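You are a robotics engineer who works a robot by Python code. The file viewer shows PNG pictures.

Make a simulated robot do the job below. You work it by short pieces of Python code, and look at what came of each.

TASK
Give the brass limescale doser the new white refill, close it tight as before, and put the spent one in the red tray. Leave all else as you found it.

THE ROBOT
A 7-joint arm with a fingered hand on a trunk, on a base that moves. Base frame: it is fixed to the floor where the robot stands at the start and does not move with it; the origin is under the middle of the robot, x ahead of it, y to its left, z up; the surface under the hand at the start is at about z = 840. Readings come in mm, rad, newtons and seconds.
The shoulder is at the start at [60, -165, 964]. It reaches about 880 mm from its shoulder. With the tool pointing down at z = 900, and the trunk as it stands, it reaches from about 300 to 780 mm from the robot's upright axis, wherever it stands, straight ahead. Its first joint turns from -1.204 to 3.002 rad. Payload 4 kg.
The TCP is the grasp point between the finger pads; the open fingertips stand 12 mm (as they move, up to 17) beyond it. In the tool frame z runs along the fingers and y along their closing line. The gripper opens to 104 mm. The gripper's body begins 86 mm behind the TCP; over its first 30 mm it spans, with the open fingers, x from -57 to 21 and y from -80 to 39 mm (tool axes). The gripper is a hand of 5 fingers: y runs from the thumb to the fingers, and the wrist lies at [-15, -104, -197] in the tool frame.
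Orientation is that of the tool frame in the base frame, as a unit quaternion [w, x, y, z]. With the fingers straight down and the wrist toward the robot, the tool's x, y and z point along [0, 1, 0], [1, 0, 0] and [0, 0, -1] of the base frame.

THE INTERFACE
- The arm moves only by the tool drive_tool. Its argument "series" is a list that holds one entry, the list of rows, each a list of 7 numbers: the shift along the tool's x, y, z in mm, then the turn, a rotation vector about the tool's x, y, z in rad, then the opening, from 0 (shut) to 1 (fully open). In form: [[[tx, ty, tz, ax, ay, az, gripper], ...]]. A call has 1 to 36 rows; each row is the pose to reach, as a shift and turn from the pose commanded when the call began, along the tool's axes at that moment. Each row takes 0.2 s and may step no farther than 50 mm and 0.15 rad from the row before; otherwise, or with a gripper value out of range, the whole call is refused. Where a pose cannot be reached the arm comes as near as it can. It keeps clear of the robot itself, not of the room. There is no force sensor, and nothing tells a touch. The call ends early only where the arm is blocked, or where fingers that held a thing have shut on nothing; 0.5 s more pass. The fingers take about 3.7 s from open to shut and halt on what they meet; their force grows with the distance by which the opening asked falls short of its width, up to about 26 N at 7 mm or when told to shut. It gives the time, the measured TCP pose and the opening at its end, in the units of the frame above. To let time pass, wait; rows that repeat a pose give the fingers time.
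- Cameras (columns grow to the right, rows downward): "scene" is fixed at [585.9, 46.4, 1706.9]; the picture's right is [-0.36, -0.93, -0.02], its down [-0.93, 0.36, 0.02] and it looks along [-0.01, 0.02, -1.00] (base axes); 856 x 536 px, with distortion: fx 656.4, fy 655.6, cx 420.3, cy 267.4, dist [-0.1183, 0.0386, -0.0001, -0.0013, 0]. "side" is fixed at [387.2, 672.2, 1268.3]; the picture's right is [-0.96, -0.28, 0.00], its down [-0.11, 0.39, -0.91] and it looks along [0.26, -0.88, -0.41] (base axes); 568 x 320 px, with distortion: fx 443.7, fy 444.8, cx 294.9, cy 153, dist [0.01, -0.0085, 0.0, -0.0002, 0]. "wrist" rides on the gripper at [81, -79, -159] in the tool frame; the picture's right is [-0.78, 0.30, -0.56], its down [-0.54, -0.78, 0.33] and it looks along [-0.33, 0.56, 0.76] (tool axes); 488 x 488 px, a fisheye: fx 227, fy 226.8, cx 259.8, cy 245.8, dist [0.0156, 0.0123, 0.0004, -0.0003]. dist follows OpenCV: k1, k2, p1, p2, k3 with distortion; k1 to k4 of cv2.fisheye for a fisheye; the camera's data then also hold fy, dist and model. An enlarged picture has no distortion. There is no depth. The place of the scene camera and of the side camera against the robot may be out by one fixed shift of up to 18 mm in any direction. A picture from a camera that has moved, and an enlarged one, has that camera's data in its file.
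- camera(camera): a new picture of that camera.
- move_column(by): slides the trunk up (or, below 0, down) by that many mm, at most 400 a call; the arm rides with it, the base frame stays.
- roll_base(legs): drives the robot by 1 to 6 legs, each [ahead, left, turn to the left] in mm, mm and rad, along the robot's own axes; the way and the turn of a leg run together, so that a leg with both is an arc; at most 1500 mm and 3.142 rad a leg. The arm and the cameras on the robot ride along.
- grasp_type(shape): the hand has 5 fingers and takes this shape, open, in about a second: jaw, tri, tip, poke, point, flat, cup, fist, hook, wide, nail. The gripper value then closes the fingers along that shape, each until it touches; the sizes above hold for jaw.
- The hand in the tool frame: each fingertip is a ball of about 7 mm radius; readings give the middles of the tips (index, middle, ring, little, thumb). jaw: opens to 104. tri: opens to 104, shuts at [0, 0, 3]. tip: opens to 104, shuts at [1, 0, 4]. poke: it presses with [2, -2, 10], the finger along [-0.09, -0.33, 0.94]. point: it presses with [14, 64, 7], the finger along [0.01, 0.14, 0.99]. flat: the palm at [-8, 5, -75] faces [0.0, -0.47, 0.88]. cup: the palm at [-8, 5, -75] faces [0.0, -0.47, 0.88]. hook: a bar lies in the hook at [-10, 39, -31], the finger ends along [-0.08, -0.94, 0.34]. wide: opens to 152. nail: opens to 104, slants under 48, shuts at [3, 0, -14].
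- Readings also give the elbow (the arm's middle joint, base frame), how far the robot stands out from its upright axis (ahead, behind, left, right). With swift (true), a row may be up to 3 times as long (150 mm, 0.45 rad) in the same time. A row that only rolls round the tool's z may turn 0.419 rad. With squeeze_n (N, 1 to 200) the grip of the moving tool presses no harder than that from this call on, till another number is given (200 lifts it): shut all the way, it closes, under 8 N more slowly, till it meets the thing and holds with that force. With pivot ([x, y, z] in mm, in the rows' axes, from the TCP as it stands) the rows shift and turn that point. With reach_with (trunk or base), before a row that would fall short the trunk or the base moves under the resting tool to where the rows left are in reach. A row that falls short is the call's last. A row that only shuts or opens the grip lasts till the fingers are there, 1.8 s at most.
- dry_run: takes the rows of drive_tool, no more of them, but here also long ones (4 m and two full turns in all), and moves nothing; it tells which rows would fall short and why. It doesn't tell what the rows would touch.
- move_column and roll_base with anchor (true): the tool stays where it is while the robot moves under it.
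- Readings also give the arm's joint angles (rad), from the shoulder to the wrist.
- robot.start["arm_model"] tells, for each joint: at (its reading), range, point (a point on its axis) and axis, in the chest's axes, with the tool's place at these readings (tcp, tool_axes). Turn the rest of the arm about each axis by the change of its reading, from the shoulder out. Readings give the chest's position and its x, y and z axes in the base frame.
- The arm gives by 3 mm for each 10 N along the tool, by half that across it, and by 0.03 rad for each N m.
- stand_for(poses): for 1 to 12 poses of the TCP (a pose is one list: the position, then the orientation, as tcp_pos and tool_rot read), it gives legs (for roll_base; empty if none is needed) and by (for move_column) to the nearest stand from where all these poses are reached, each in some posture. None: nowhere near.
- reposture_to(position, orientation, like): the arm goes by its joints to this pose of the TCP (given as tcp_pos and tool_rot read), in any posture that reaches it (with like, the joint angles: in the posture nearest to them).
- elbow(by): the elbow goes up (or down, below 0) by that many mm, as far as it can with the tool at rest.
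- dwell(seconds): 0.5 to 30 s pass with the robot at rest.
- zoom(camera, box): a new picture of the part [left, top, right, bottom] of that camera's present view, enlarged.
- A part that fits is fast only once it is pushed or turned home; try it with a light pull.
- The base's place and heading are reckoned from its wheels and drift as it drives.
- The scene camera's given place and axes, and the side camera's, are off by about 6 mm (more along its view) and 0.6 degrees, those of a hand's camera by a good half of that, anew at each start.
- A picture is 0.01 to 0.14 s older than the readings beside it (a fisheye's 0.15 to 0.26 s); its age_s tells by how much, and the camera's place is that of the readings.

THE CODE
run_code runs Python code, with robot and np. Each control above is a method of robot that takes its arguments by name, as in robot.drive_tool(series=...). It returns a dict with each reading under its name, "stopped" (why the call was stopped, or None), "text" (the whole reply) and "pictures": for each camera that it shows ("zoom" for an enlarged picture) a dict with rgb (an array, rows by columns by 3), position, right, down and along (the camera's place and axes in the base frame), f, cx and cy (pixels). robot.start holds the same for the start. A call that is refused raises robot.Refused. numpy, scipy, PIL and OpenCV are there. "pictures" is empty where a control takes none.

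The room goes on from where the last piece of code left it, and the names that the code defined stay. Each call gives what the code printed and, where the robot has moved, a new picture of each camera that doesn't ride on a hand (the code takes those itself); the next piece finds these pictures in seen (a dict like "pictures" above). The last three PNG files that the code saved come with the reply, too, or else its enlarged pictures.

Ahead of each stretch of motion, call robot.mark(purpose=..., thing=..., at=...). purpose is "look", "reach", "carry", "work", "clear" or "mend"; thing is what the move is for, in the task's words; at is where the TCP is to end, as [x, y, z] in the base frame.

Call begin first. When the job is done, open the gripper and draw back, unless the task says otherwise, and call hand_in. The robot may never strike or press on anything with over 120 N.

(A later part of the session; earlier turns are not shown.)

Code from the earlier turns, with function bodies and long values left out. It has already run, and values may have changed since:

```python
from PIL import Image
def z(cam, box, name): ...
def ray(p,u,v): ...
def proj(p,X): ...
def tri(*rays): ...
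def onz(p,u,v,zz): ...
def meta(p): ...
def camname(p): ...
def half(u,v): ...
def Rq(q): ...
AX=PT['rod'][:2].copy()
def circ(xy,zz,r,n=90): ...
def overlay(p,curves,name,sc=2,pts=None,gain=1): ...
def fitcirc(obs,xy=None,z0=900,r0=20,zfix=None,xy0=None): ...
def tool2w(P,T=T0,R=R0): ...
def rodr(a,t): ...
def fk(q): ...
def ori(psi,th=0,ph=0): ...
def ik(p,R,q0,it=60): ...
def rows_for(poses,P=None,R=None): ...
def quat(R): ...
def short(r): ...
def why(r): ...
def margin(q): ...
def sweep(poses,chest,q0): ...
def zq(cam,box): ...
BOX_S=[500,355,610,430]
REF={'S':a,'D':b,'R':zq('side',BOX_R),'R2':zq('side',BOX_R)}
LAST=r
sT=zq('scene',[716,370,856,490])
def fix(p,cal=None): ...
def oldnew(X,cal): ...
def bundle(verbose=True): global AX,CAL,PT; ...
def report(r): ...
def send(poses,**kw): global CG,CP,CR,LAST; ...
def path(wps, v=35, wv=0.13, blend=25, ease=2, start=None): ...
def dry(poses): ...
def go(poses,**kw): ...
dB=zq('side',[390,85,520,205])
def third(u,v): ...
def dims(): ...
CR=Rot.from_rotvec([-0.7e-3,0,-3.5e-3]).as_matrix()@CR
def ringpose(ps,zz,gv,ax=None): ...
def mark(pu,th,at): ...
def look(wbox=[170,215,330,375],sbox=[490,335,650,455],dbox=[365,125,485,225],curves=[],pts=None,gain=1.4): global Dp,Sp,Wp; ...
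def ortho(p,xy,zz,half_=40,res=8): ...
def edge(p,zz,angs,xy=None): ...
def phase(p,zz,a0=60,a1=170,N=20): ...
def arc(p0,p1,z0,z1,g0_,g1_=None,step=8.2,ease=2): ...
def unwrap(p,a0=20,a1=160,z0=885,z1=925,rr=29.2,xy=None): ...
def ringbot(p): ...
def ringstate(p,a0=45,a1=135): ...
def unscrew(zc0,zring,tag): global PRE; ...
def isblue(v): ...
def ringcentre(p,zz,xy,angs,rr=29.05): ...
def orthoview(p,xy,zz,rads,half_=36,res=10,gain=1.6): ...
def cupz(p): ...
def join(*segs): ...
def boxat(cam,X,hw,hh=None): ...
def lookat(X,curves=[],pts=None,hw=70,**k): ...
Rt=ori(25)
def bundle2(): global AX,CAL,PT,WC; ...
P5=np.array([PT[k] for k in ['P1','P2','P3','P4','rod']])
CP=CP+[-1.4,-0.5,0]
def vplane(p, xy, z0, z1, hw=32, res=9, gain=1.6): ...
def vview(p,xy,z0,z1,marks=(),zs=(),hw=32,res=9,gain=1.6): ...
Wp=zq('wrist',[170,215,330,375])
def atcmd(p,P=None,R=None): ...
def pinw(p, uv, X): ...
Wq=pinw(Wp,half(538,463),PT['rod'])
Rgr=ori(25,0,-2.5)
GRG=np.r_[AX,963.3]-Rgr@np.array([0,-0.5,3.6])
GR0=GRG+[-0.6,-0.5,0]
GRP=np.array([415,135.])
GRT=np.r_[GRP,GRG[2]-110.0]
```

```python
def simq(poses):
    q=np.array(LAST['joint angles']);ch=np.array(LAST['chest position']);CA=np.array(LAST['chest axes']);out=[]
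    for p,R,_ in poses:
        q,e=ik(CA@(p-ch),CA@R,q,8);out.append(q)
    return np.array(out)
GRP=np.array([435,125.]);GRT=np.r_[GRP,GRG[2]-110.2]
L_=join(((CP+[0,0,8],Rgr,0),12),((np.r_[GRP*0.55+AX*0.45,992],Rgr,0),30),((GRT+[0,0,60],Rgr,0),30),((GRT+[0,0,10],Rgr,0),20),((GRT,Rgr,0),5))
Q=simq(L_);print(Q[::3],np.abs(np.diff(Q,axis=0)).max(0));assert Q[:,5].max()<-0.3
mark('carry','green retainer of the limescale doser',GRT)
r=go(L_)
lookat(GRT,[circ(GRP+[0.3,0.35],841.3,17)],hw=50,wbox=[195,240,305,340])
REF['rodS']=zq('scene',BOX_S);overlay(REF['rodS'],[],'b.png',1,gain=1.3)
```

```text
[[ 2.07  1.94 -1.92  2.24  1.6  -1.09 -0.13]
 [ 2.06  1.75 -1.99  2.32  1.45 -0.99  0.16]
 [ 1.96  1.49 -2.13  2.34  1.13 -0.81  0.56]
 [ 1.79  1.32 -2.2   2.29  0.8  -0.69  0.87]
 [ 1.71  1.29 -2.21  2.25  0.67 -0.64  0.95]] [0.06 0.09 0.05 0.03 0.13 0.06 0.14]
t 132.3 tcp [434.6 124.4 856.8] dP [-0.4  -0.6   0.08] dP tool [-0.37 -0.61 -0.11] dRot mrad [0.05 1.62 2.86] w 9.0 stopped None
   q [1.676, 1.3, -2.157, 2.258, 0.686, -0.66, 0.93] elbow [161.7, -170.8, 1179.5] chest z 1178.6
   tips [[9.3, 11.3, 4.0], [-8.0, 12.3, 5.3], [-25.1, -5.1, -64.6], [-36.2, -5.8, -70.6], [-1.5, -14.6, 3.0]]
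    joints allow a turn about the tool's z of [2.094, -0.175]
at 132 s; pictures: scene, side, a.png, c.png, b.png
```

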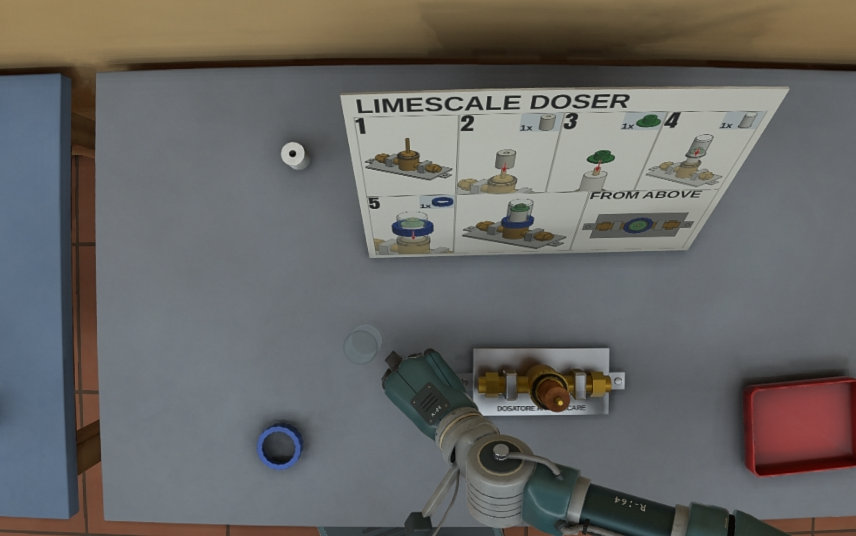

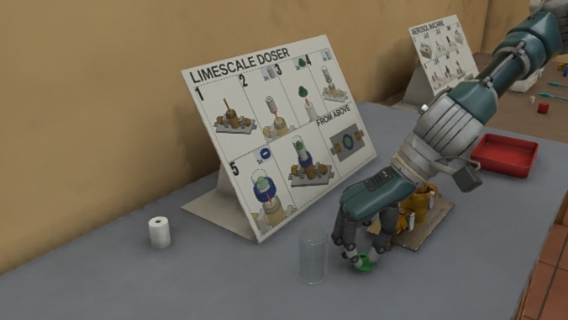

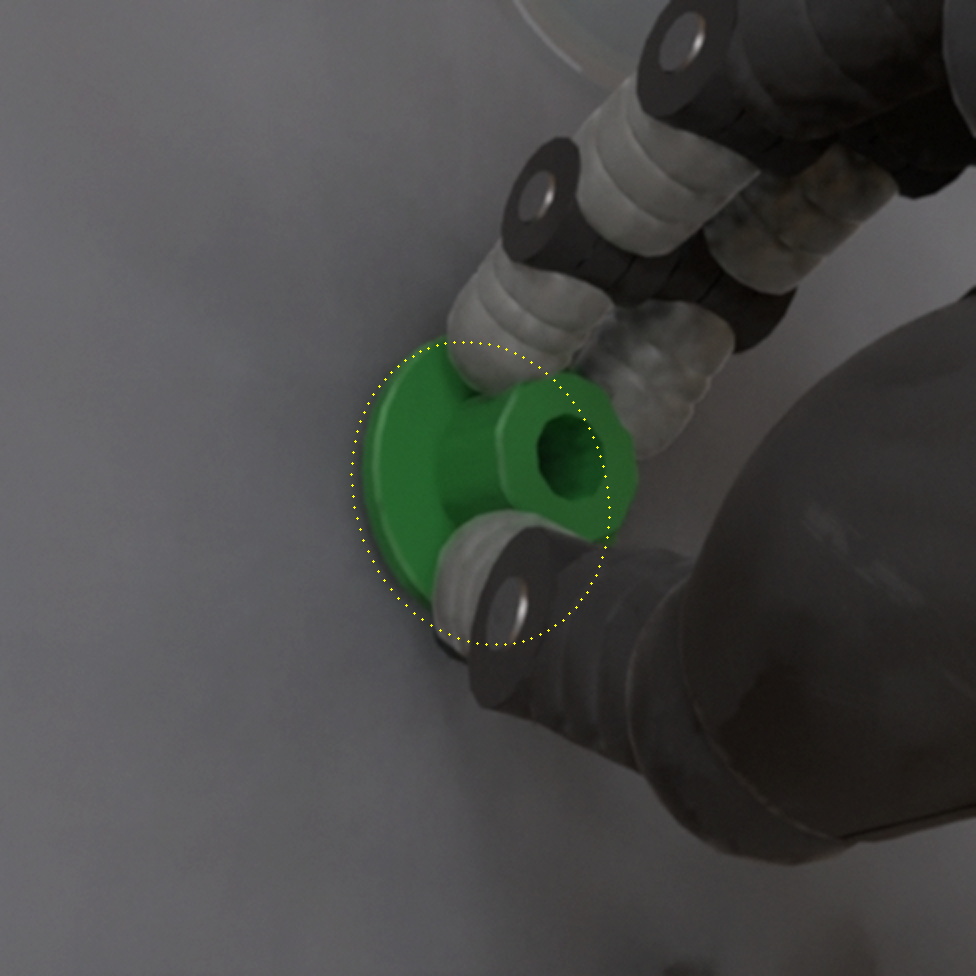

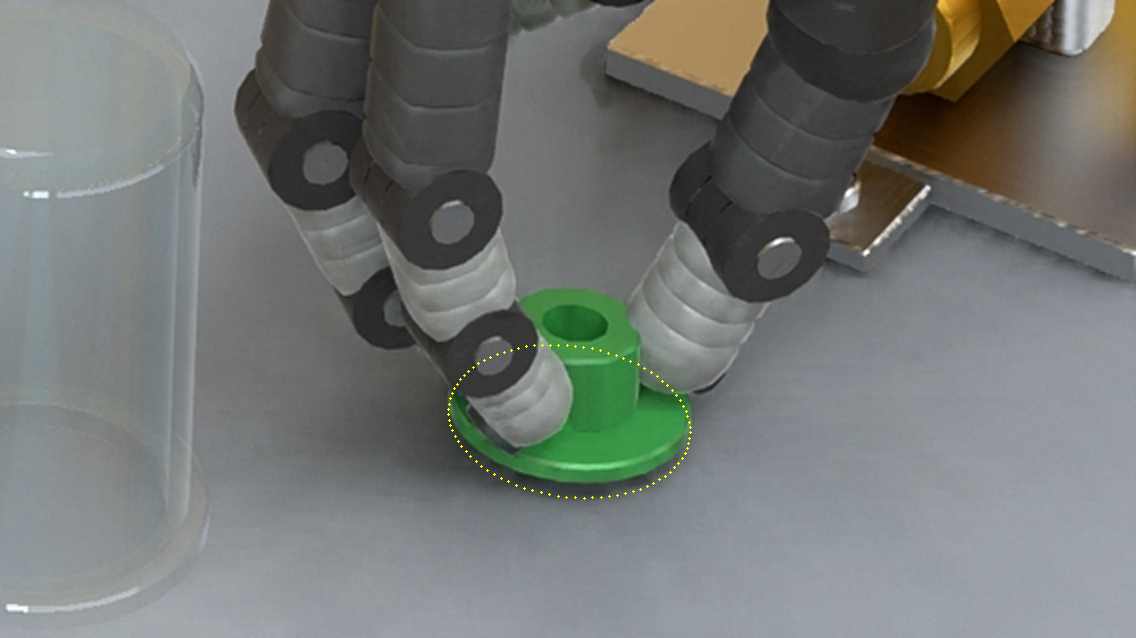

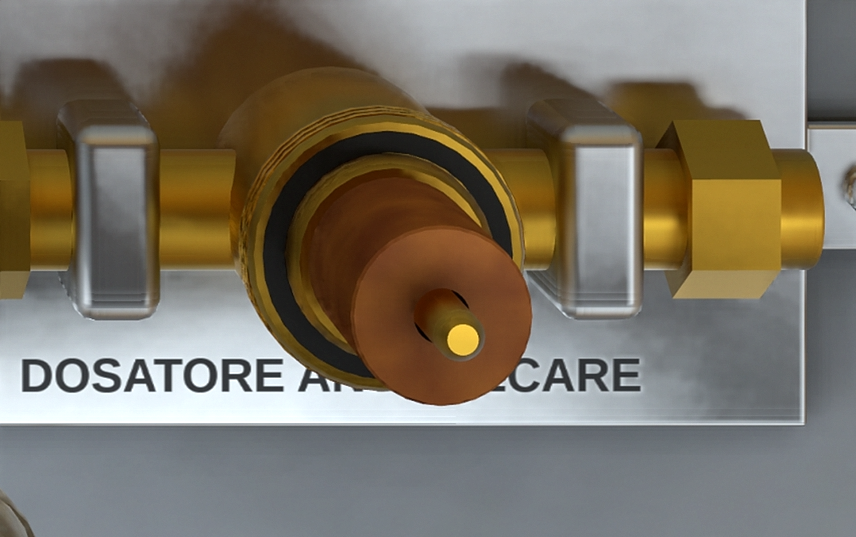

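```python
LAST=robot.dwell(seconds=0.5);report(LAST)
gxy=GRP+[0.3,0.35]
lookat(GRT,[circ(gxy,841.3,17),circ(gxy,856.1,9.3)],hw=50,wbox=[195,240,305,340])
Image.fromarray(np.hstack([vview(Wp,gxy,800,890,(-17,0,17),(841.3,856.1),hw=30,res=10,gain=1.6),vview(Dp,gxy,800,890,(-17,0,17),(841.3,856.1),hw=30,res=10)])).save('b.png')
```

```text
t 132.8 tcp [434.8 124.5 856.8] dP [-0.2  -0.5   0.08] dP tool [-0.37 -0.39 -0.1 ] dRot mrad [0.05 1.62 2.86] w 9.0 stopped None
   q [1.676, 1.3, -2.157, 2.258, 0.686, -0.66, 0.93] elbow [161.7, -170.8, 1179.5] chest z 1178.6
   tips [[9.3, 11.3, 4.0], [-8.0, 12.3, 5.3], [-25.1, -5.1, -64.6], [-36.2, -5.8, -70.6], [-1.5, -14.6, 3.0]]
wrist right = [-0.33 -0.94  0.  ]
side right = [-1.   -0.09  0.  ]
at 133 s; pictures: scene, side, a.png, c.png, b.png
```

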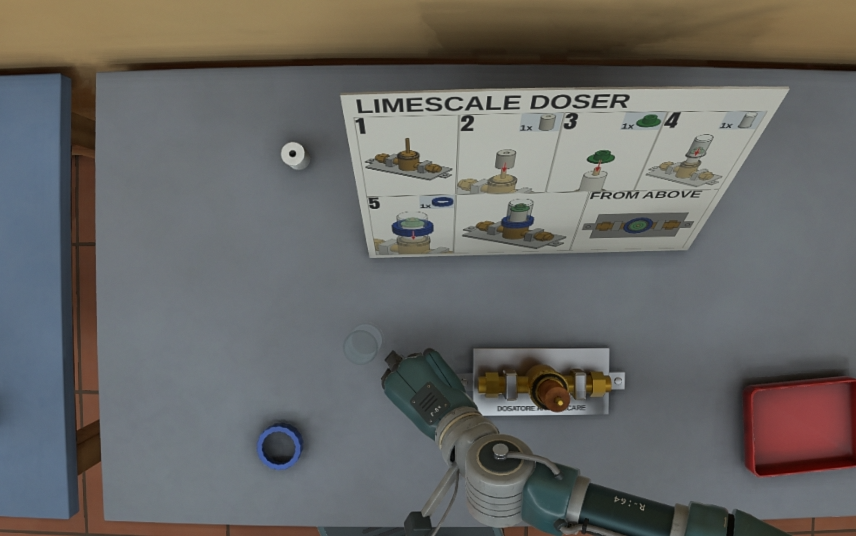

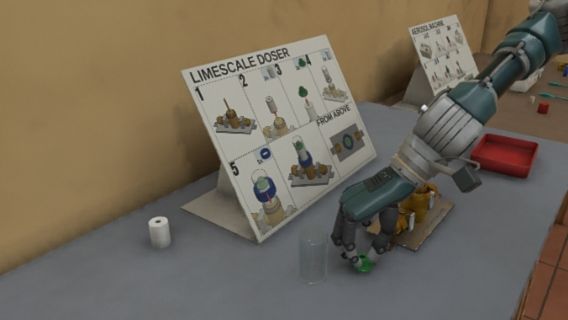

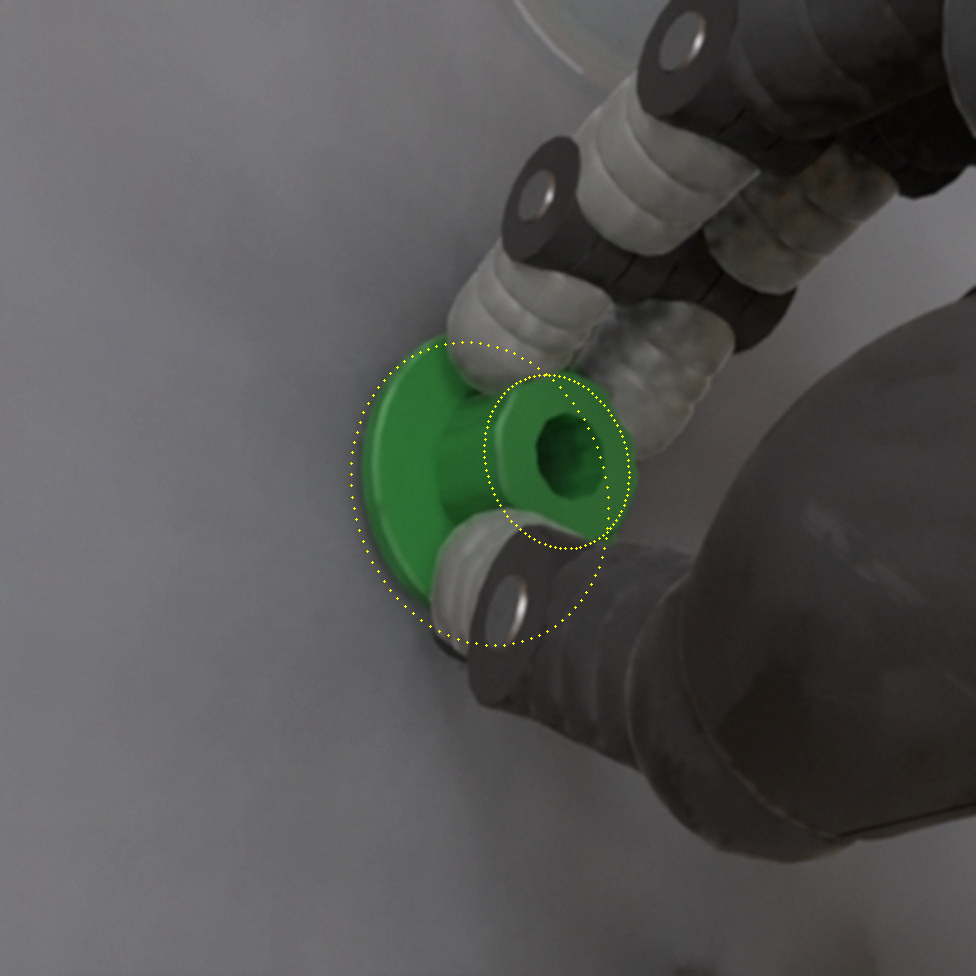

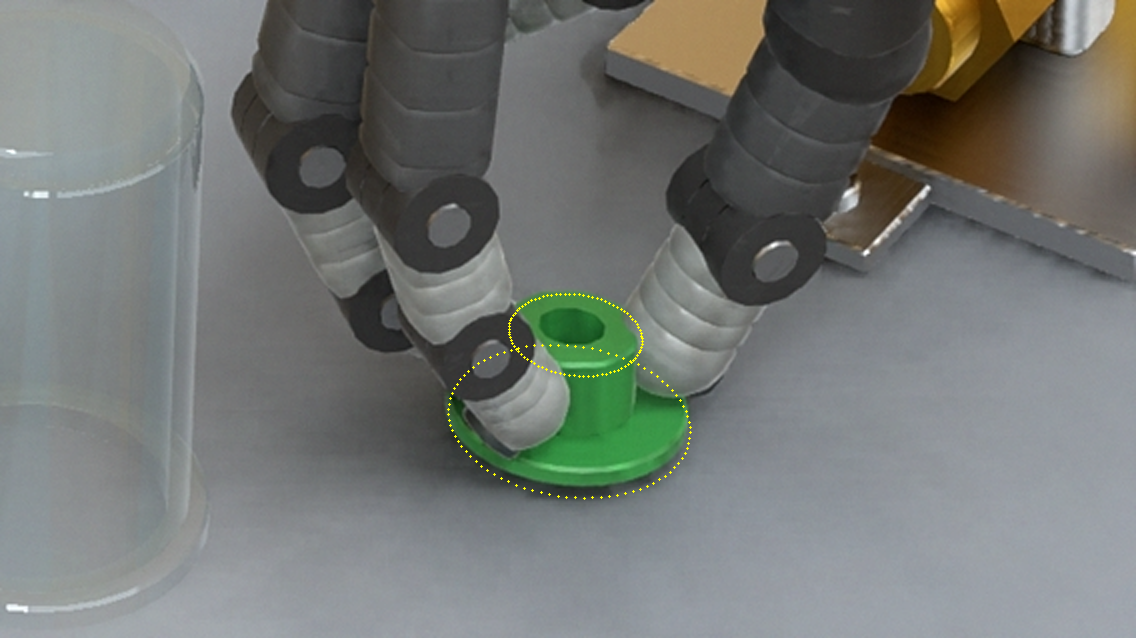

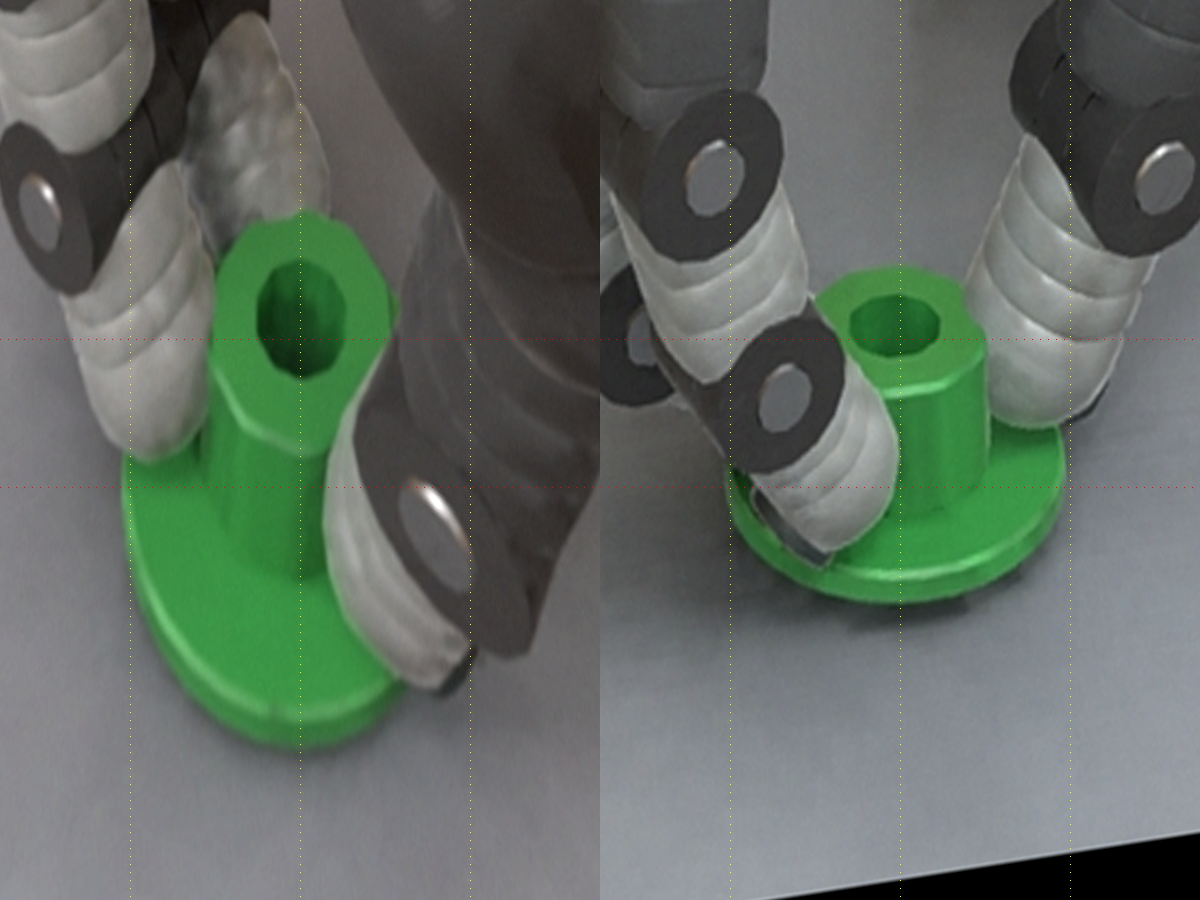

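```python
GRT=GRT-[0,0,1.2]
r=go([(GRT,Rgr,0),(GRT,Rgr,0.28)])
SPG=np.r_[AX+Rt[:2,1]*0.3,941.]
L_=join(((GRT+[0,0,14],Rgr,.28),8),((GRT+[0,0,70],Rgr,.30),25),((np.r_[GRP*0.55+AX*0.45,1000],Rt,.44),32),((np.r_[AX,1002],Rt,.46),30),((SPG+[0,0,25],Rt,.46),18),((SPG,Rt,.44),11))
mark('reach','spent refill',SPG)
r=go(L_+[(SPG,Rt,0.12)],squeeze_n=9)
look(pts=P5,dbox=[380,130,465,200],wbox=[195,240,305,340])
Image.fromarray(np.hstack([vview(Wp,AX,890,980,(-15,0,15),(951.5,969),hw=30,res=10,gain=1.3),vview(Dp,AX,890,980,(-15,0,15),(951.5,969),hw=30,res=10)])).save('b.png')
sG=zq('scene',boxat('scene',np.r_[GRP,850],45));dG=zq('side',boxat('side',np.r_[GRP,850],45))
Image.fromarray(np.hstack([orthoview(sG,gxy,856.2,[4.6,9.3],half_=30,gain=1.3),vview(dG,gxy,815,875,(-17,0,17),(841.3,856.1),hw=30,res=10)])).save('c.png')
```

```text
t 134.6 tcp [435.4 123.9 854.9] dP [ 0.4  -1.1  -0.62] dP tool [-1.17 -0.13  0.61] dRot mrad [0.05 1.62 2.86] w 28.0 stopped None
   q [1.672, 1.302, -2.157, 2.258, 0.681, -0.66, 0.932] elbow [161.7, -170.8, 1179.5] chest z 1178.6
   tips [[8.8, 20.7, 3.7], [-7.9, 21.8, 4.6], [-24.7, -7.2, -55.5], [-36.6, -7.3, -61.8], [0.0, -22.8, 3.1]]
    joints allow a turn about the tool's z of [2.094, -0.175]
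t 139.6 tcp [368.9 -30.3 941. ] dP [0.79 0.11 0.  ] dP tool [-0.23  0.76  0.  ] dRot mrad [ 0.61 -2.76 -1.6 ] w 23.9 stopped None
   q [1.97, 1.911, -2.019, 2.234, 1.494, -0.953, -0.119] elbow [-31.4, -169.7, 1133.0] chest z 1180.4
   tips [[8.7, 17.7, 3.9], [-9.5, 18.0, 3.9], [-23.1, -6.7, -60.3], [-36.5, -7.0, -66.7], [0.9, -20.0, 2.9]]
    joints allow a turn about the tool's z of [2.443, -3.316]
wrist right = [-0.38 -0.93  0.  ]
side right = [-1.    0.02  0.  ]
side right = [-1.   -0.09  0.  ]
at 140 s; pictures: scene, side, a.png, b.png, c.png
```

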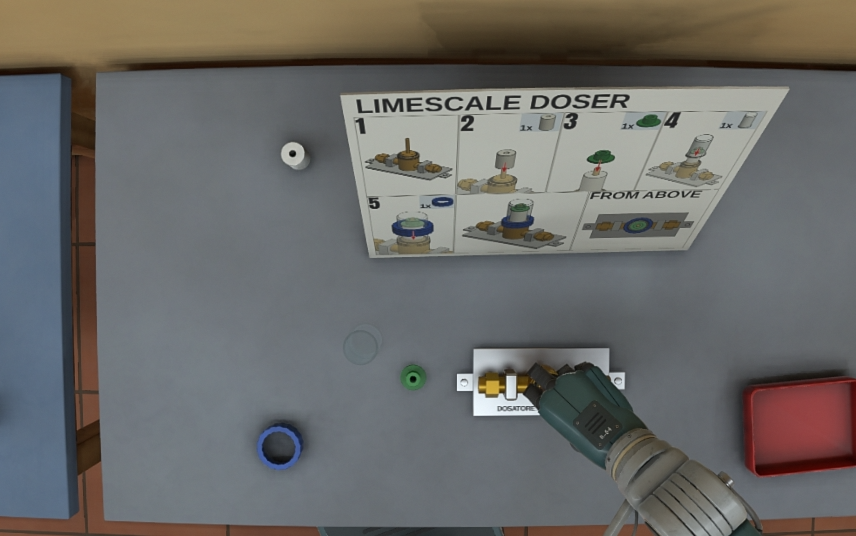

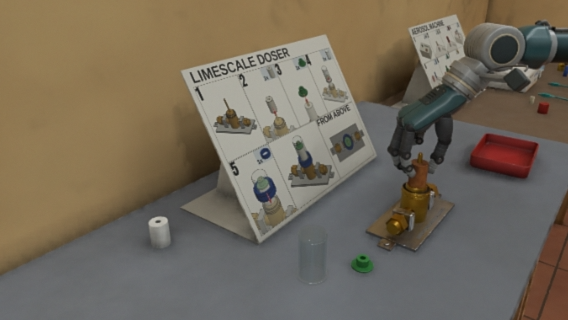

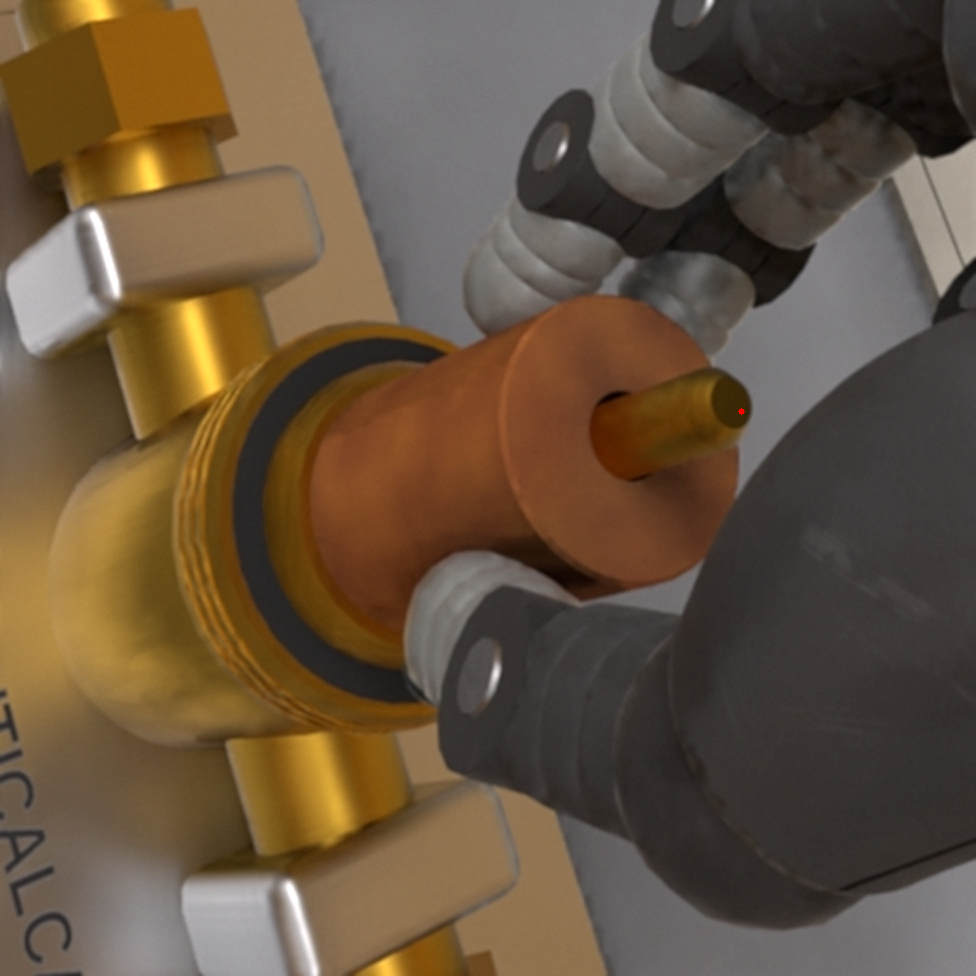

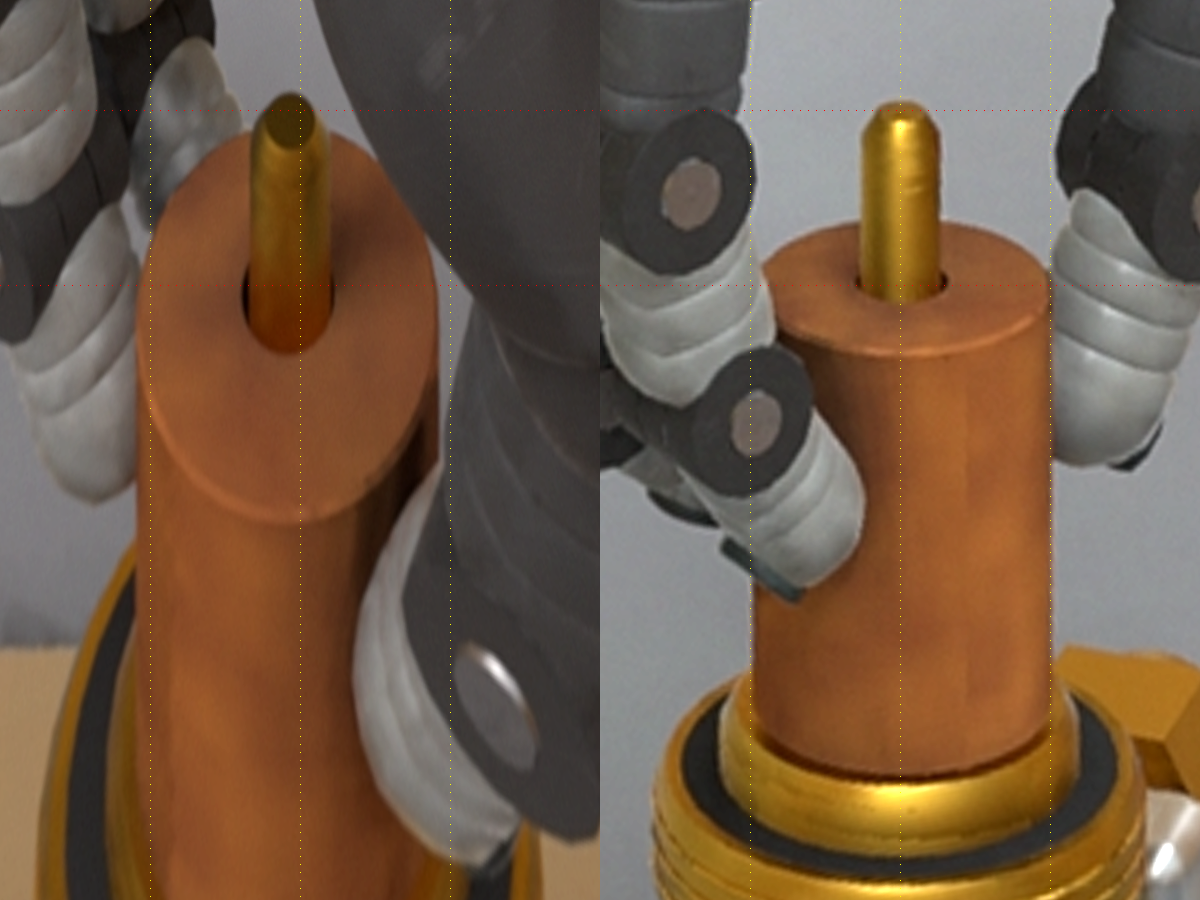

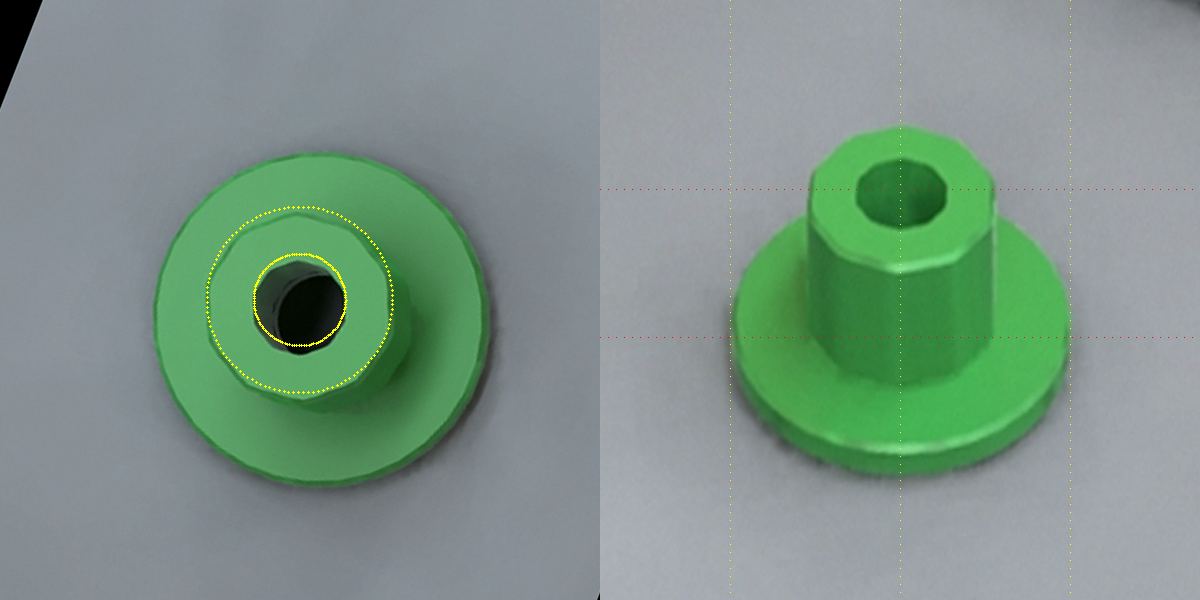

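```python
REF['spW']=Wp;REF['spD']=Dp;REF['spPose']=(CP.copy(),CR.copy())
GXY=gxy+[0,-0.72]
print('rim corner',tri(ray(fix(sT),362,96),ray(fix(dB),*third(1005,560))),tri(ray(fix(sT),845,66),ray(fix(dB),*third(1103,386))))
C4=np.array([onz(fix(sT),*uv,868) for uv in [(350,90),(850,57),(865,433),(371,463)]]);print(C4,C4.mean(0))
TRAY=C4.mean(0)[:2]
for ps in (25,0,-25,-45):
    Rr=ori(ps);TT=np.r_[TRAY+[5,12],874.]
    L_=join(((SPG+[0,0,56],Rt,.12),8),((SPG+[0,0,80],Rt,.12),14),((np.r_[TRAY*0.5+AX*0.5,1015],ori((25+ps)/2),.12),34),((TT+[0,0,60],Rr,.12),34),((TT+[0,0,8],Rr,.12),18))
    r=robot.dry_run(series=[rows_for(L_)]);Q=simq(L_);print(ps,len(L_),short(r),why(r),Q[-1],Q[:,5].max(),np.abs(np.diff(Q,axis=0)).max())
```

```text
rim corner (array([ 251.1 , -287.28,  866.79]), [1.5956084341928665, 1.5956084341928423]) (array([ 210.26, -426.56,  870.47]), [1.3838337912111869, 1.3838337912111234])
[[ 256.38 -283.74  868.  ]
 [ 209.71 -430.73  868.  ]
 [  98.47 -393.31  868.  ]
 [ 145.18 -247.93  868.  ]] [ 177.43 -338.92  868.  ]
25 25 []  [ 2.16  2.21 -1.91  1.31  1.82 -1.46 -1.32] -0.9569861894180371 0.10822153571358117
0 25 []  [ 2.15  2.35 -1.86  1.52  1.64 -1.24 -0.86] -0.9569861894180371 0.08402516253548709
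-25 25 []  [ 2.11  2.44 -1.87  1.72  1.35 -1.07 -0.29] -0.9569861894180371 0.0762125293137097
-45 25 []  [ 2.09  2.45 -1.91  1.85  1.05 -1.05  0.24] -0.9569861894180371 0.0789551233918413
at 140 s; pictures: scene, side
```

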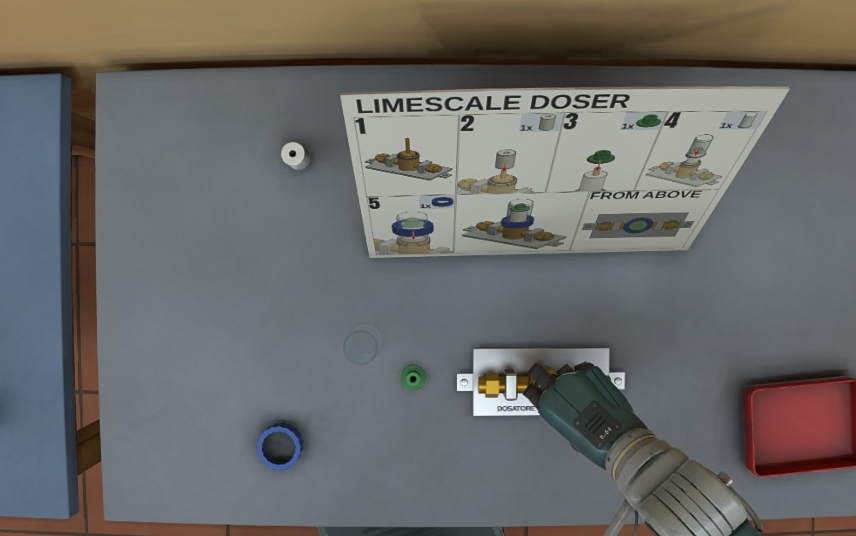

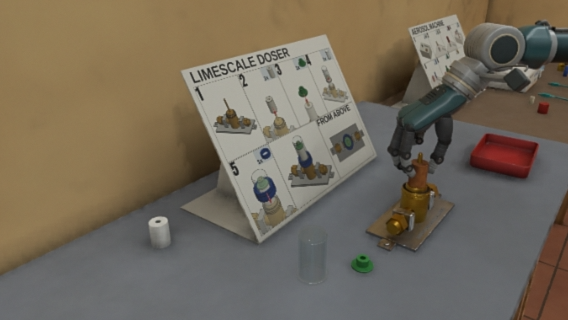

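```python
TT=np.r_[TRAY+[3,8],874.]
SP0=SPG+[0.1,-0.1,0]
mark('carry','spent refill',TT)
r=go(join(((SP0+[0,0,66],Rt,.12),8)))
look(pts=P5,dbox=[380,105,465,185],wbox=[185,235,305,345])
REF['spW2']=Wp;REF['spD2']=Dp;REF['spPose2']=(CP.copy(),CR.copy())
Image.fromarray(np.hstack([vview(Wp,AX,860,1040,(-15,0,15),(976,),hw=30,res=6,gain=1.3),vview(Dp,AX,932,1040,(-15,0,15),(976,),hw=30,res=10)])).save('b.png')
```

```text
t 142.1 tcp [ 369.1  -30.2 1007.4] dP [0.89 0.31 0.4 ] dP tool [-0.09  0.94 -0.4 ] dRot mrad [ 0.61 -2.76 -1.6 ] w 23.9 stopped None
   q [2.054, 1.888, -1.864, 2.238, 1.609, -1.148, -0.086] elbow [-19.6, -173.4, 1134.4] chest z 1180.8
   tips [[8.7, 17.7, 3.9], [-8.0, 18.2, 4.0], [-24.9, -5.0, -63.9], [-37.7, -5.8, -71.1], [-0.8, -21.2, 3.5]]
    joints allow a turn about the tool's z of [2.618, -3.142]
wrist right = [-0.39 -0.92  0.  ]
side right = [-1.    0.02  0.  ]
at 142 s; pictures: scene, side, a.png, c.png, b.png
```

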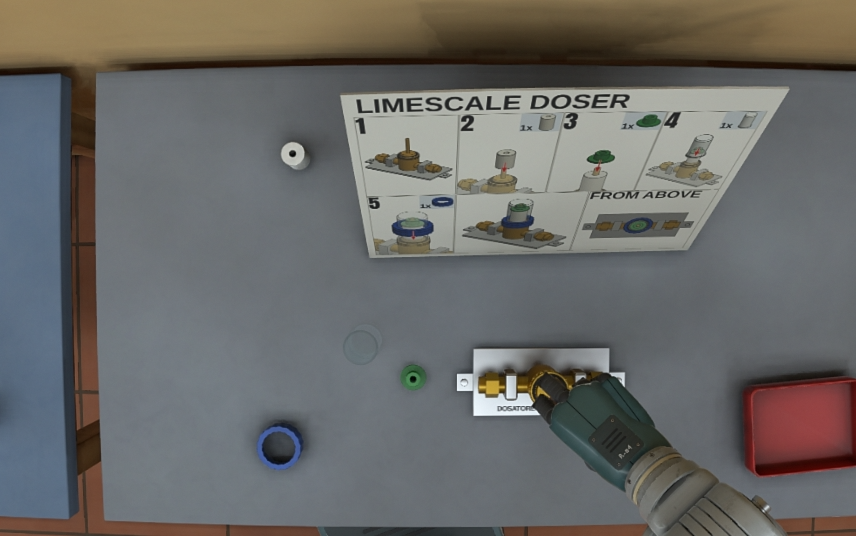

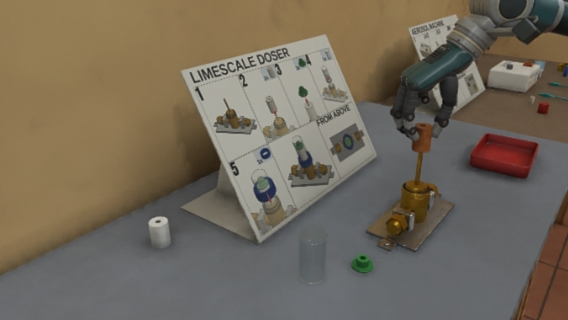

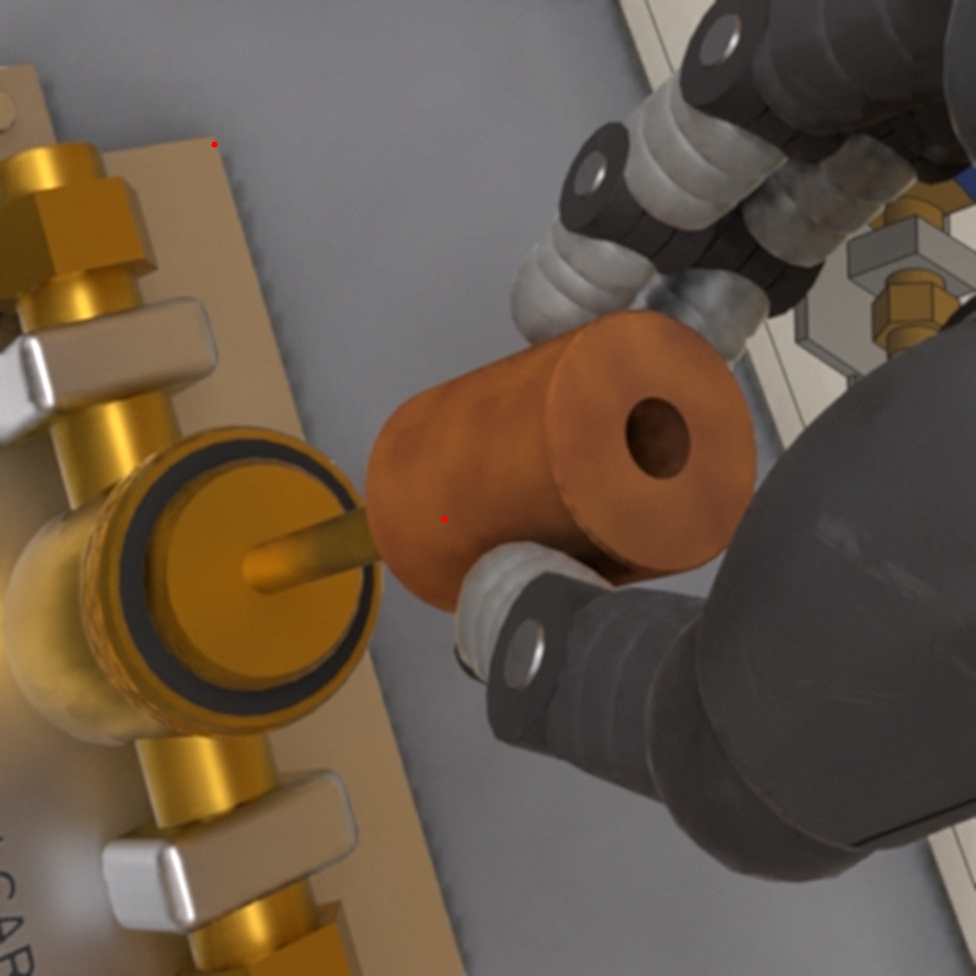

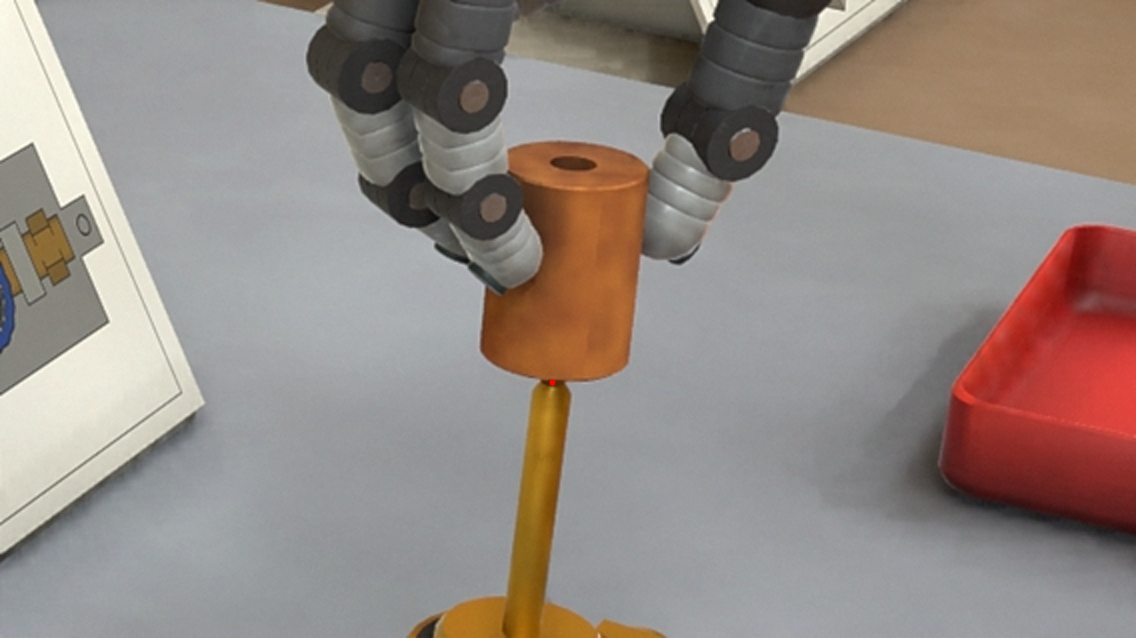

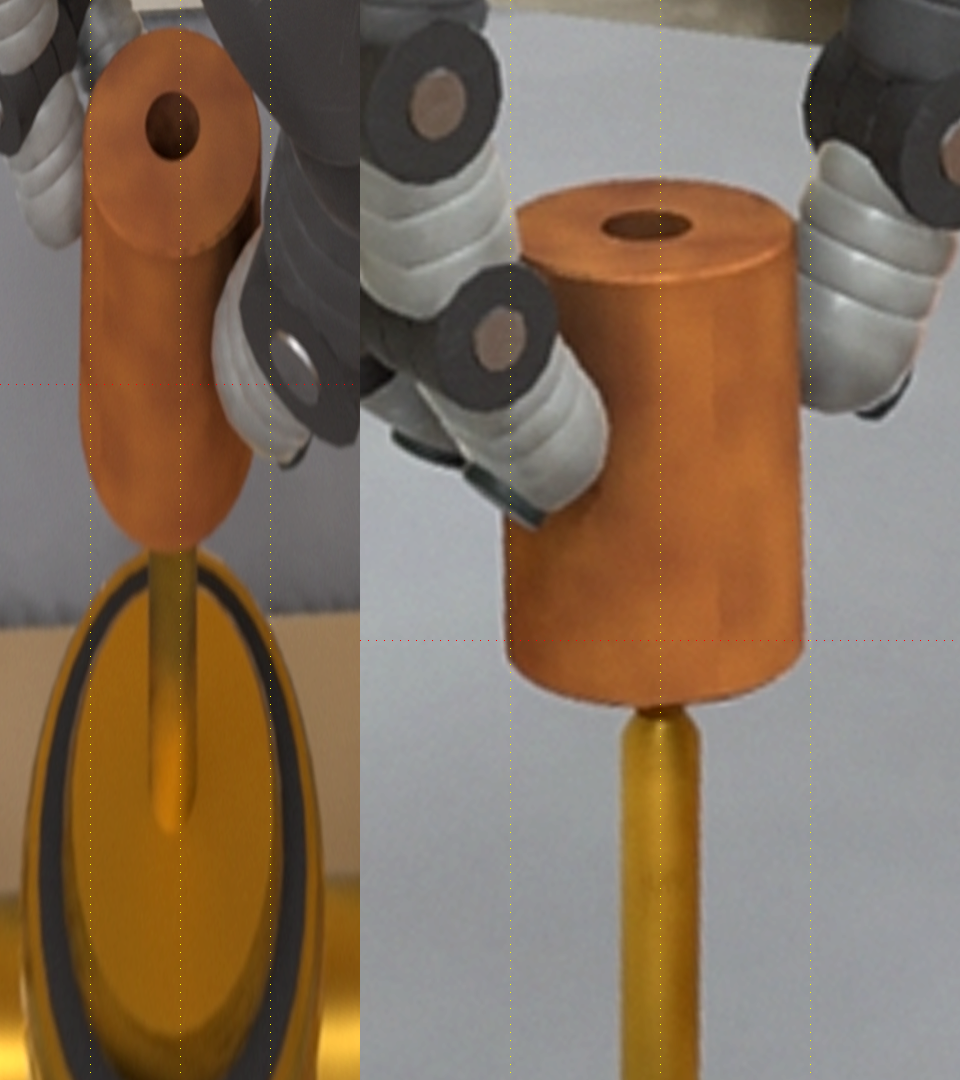

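```python
Rr=ori(0)
L_=join(((CP+[0,0,8],Rt,.12),12),((np.r_[TRAY*0.5+AX*0.5,1005],ori(12),.12),34),((TT+[0,0,65],Rr,.12),34),((TT+[0,0,10],Rr,.12),18),((TT,Rr,.12),5))
mark('carry','spent refill',TT)
r=go(L_)
lookat(TT-[0,0,10],[circ(TT[:2],843,15)],hw=42,wbox=[185,235,305,345])
```

```text
t 146.2 tcp [ 181.3 -332.   875.1] dP [ 0.87 -1.08  1.1 ] dP tool [-1.08  0.87 -1.1 ] dRot mrad [0. 0. 0.] w 24.3 stopped None
   q [2.147, 2.353, -1.874, 1.511, 1.649, -1.223, -0.876] elbow [-129.9, -96.5, 1053.1] chest z 1180.3
   tips [[8.7, 17.7, 3.9], [-8.4, 19.0, 4.2], [-25.4, -3.7, -65.2], [-37.7, -5.8, -71.1], [-0.8, -21.2, 3.5]]
    joints allow a turn about the tool's z of [3.491, -2.269]
at 146 s; pictures: scene, side, a.png, b.png, c.png
```

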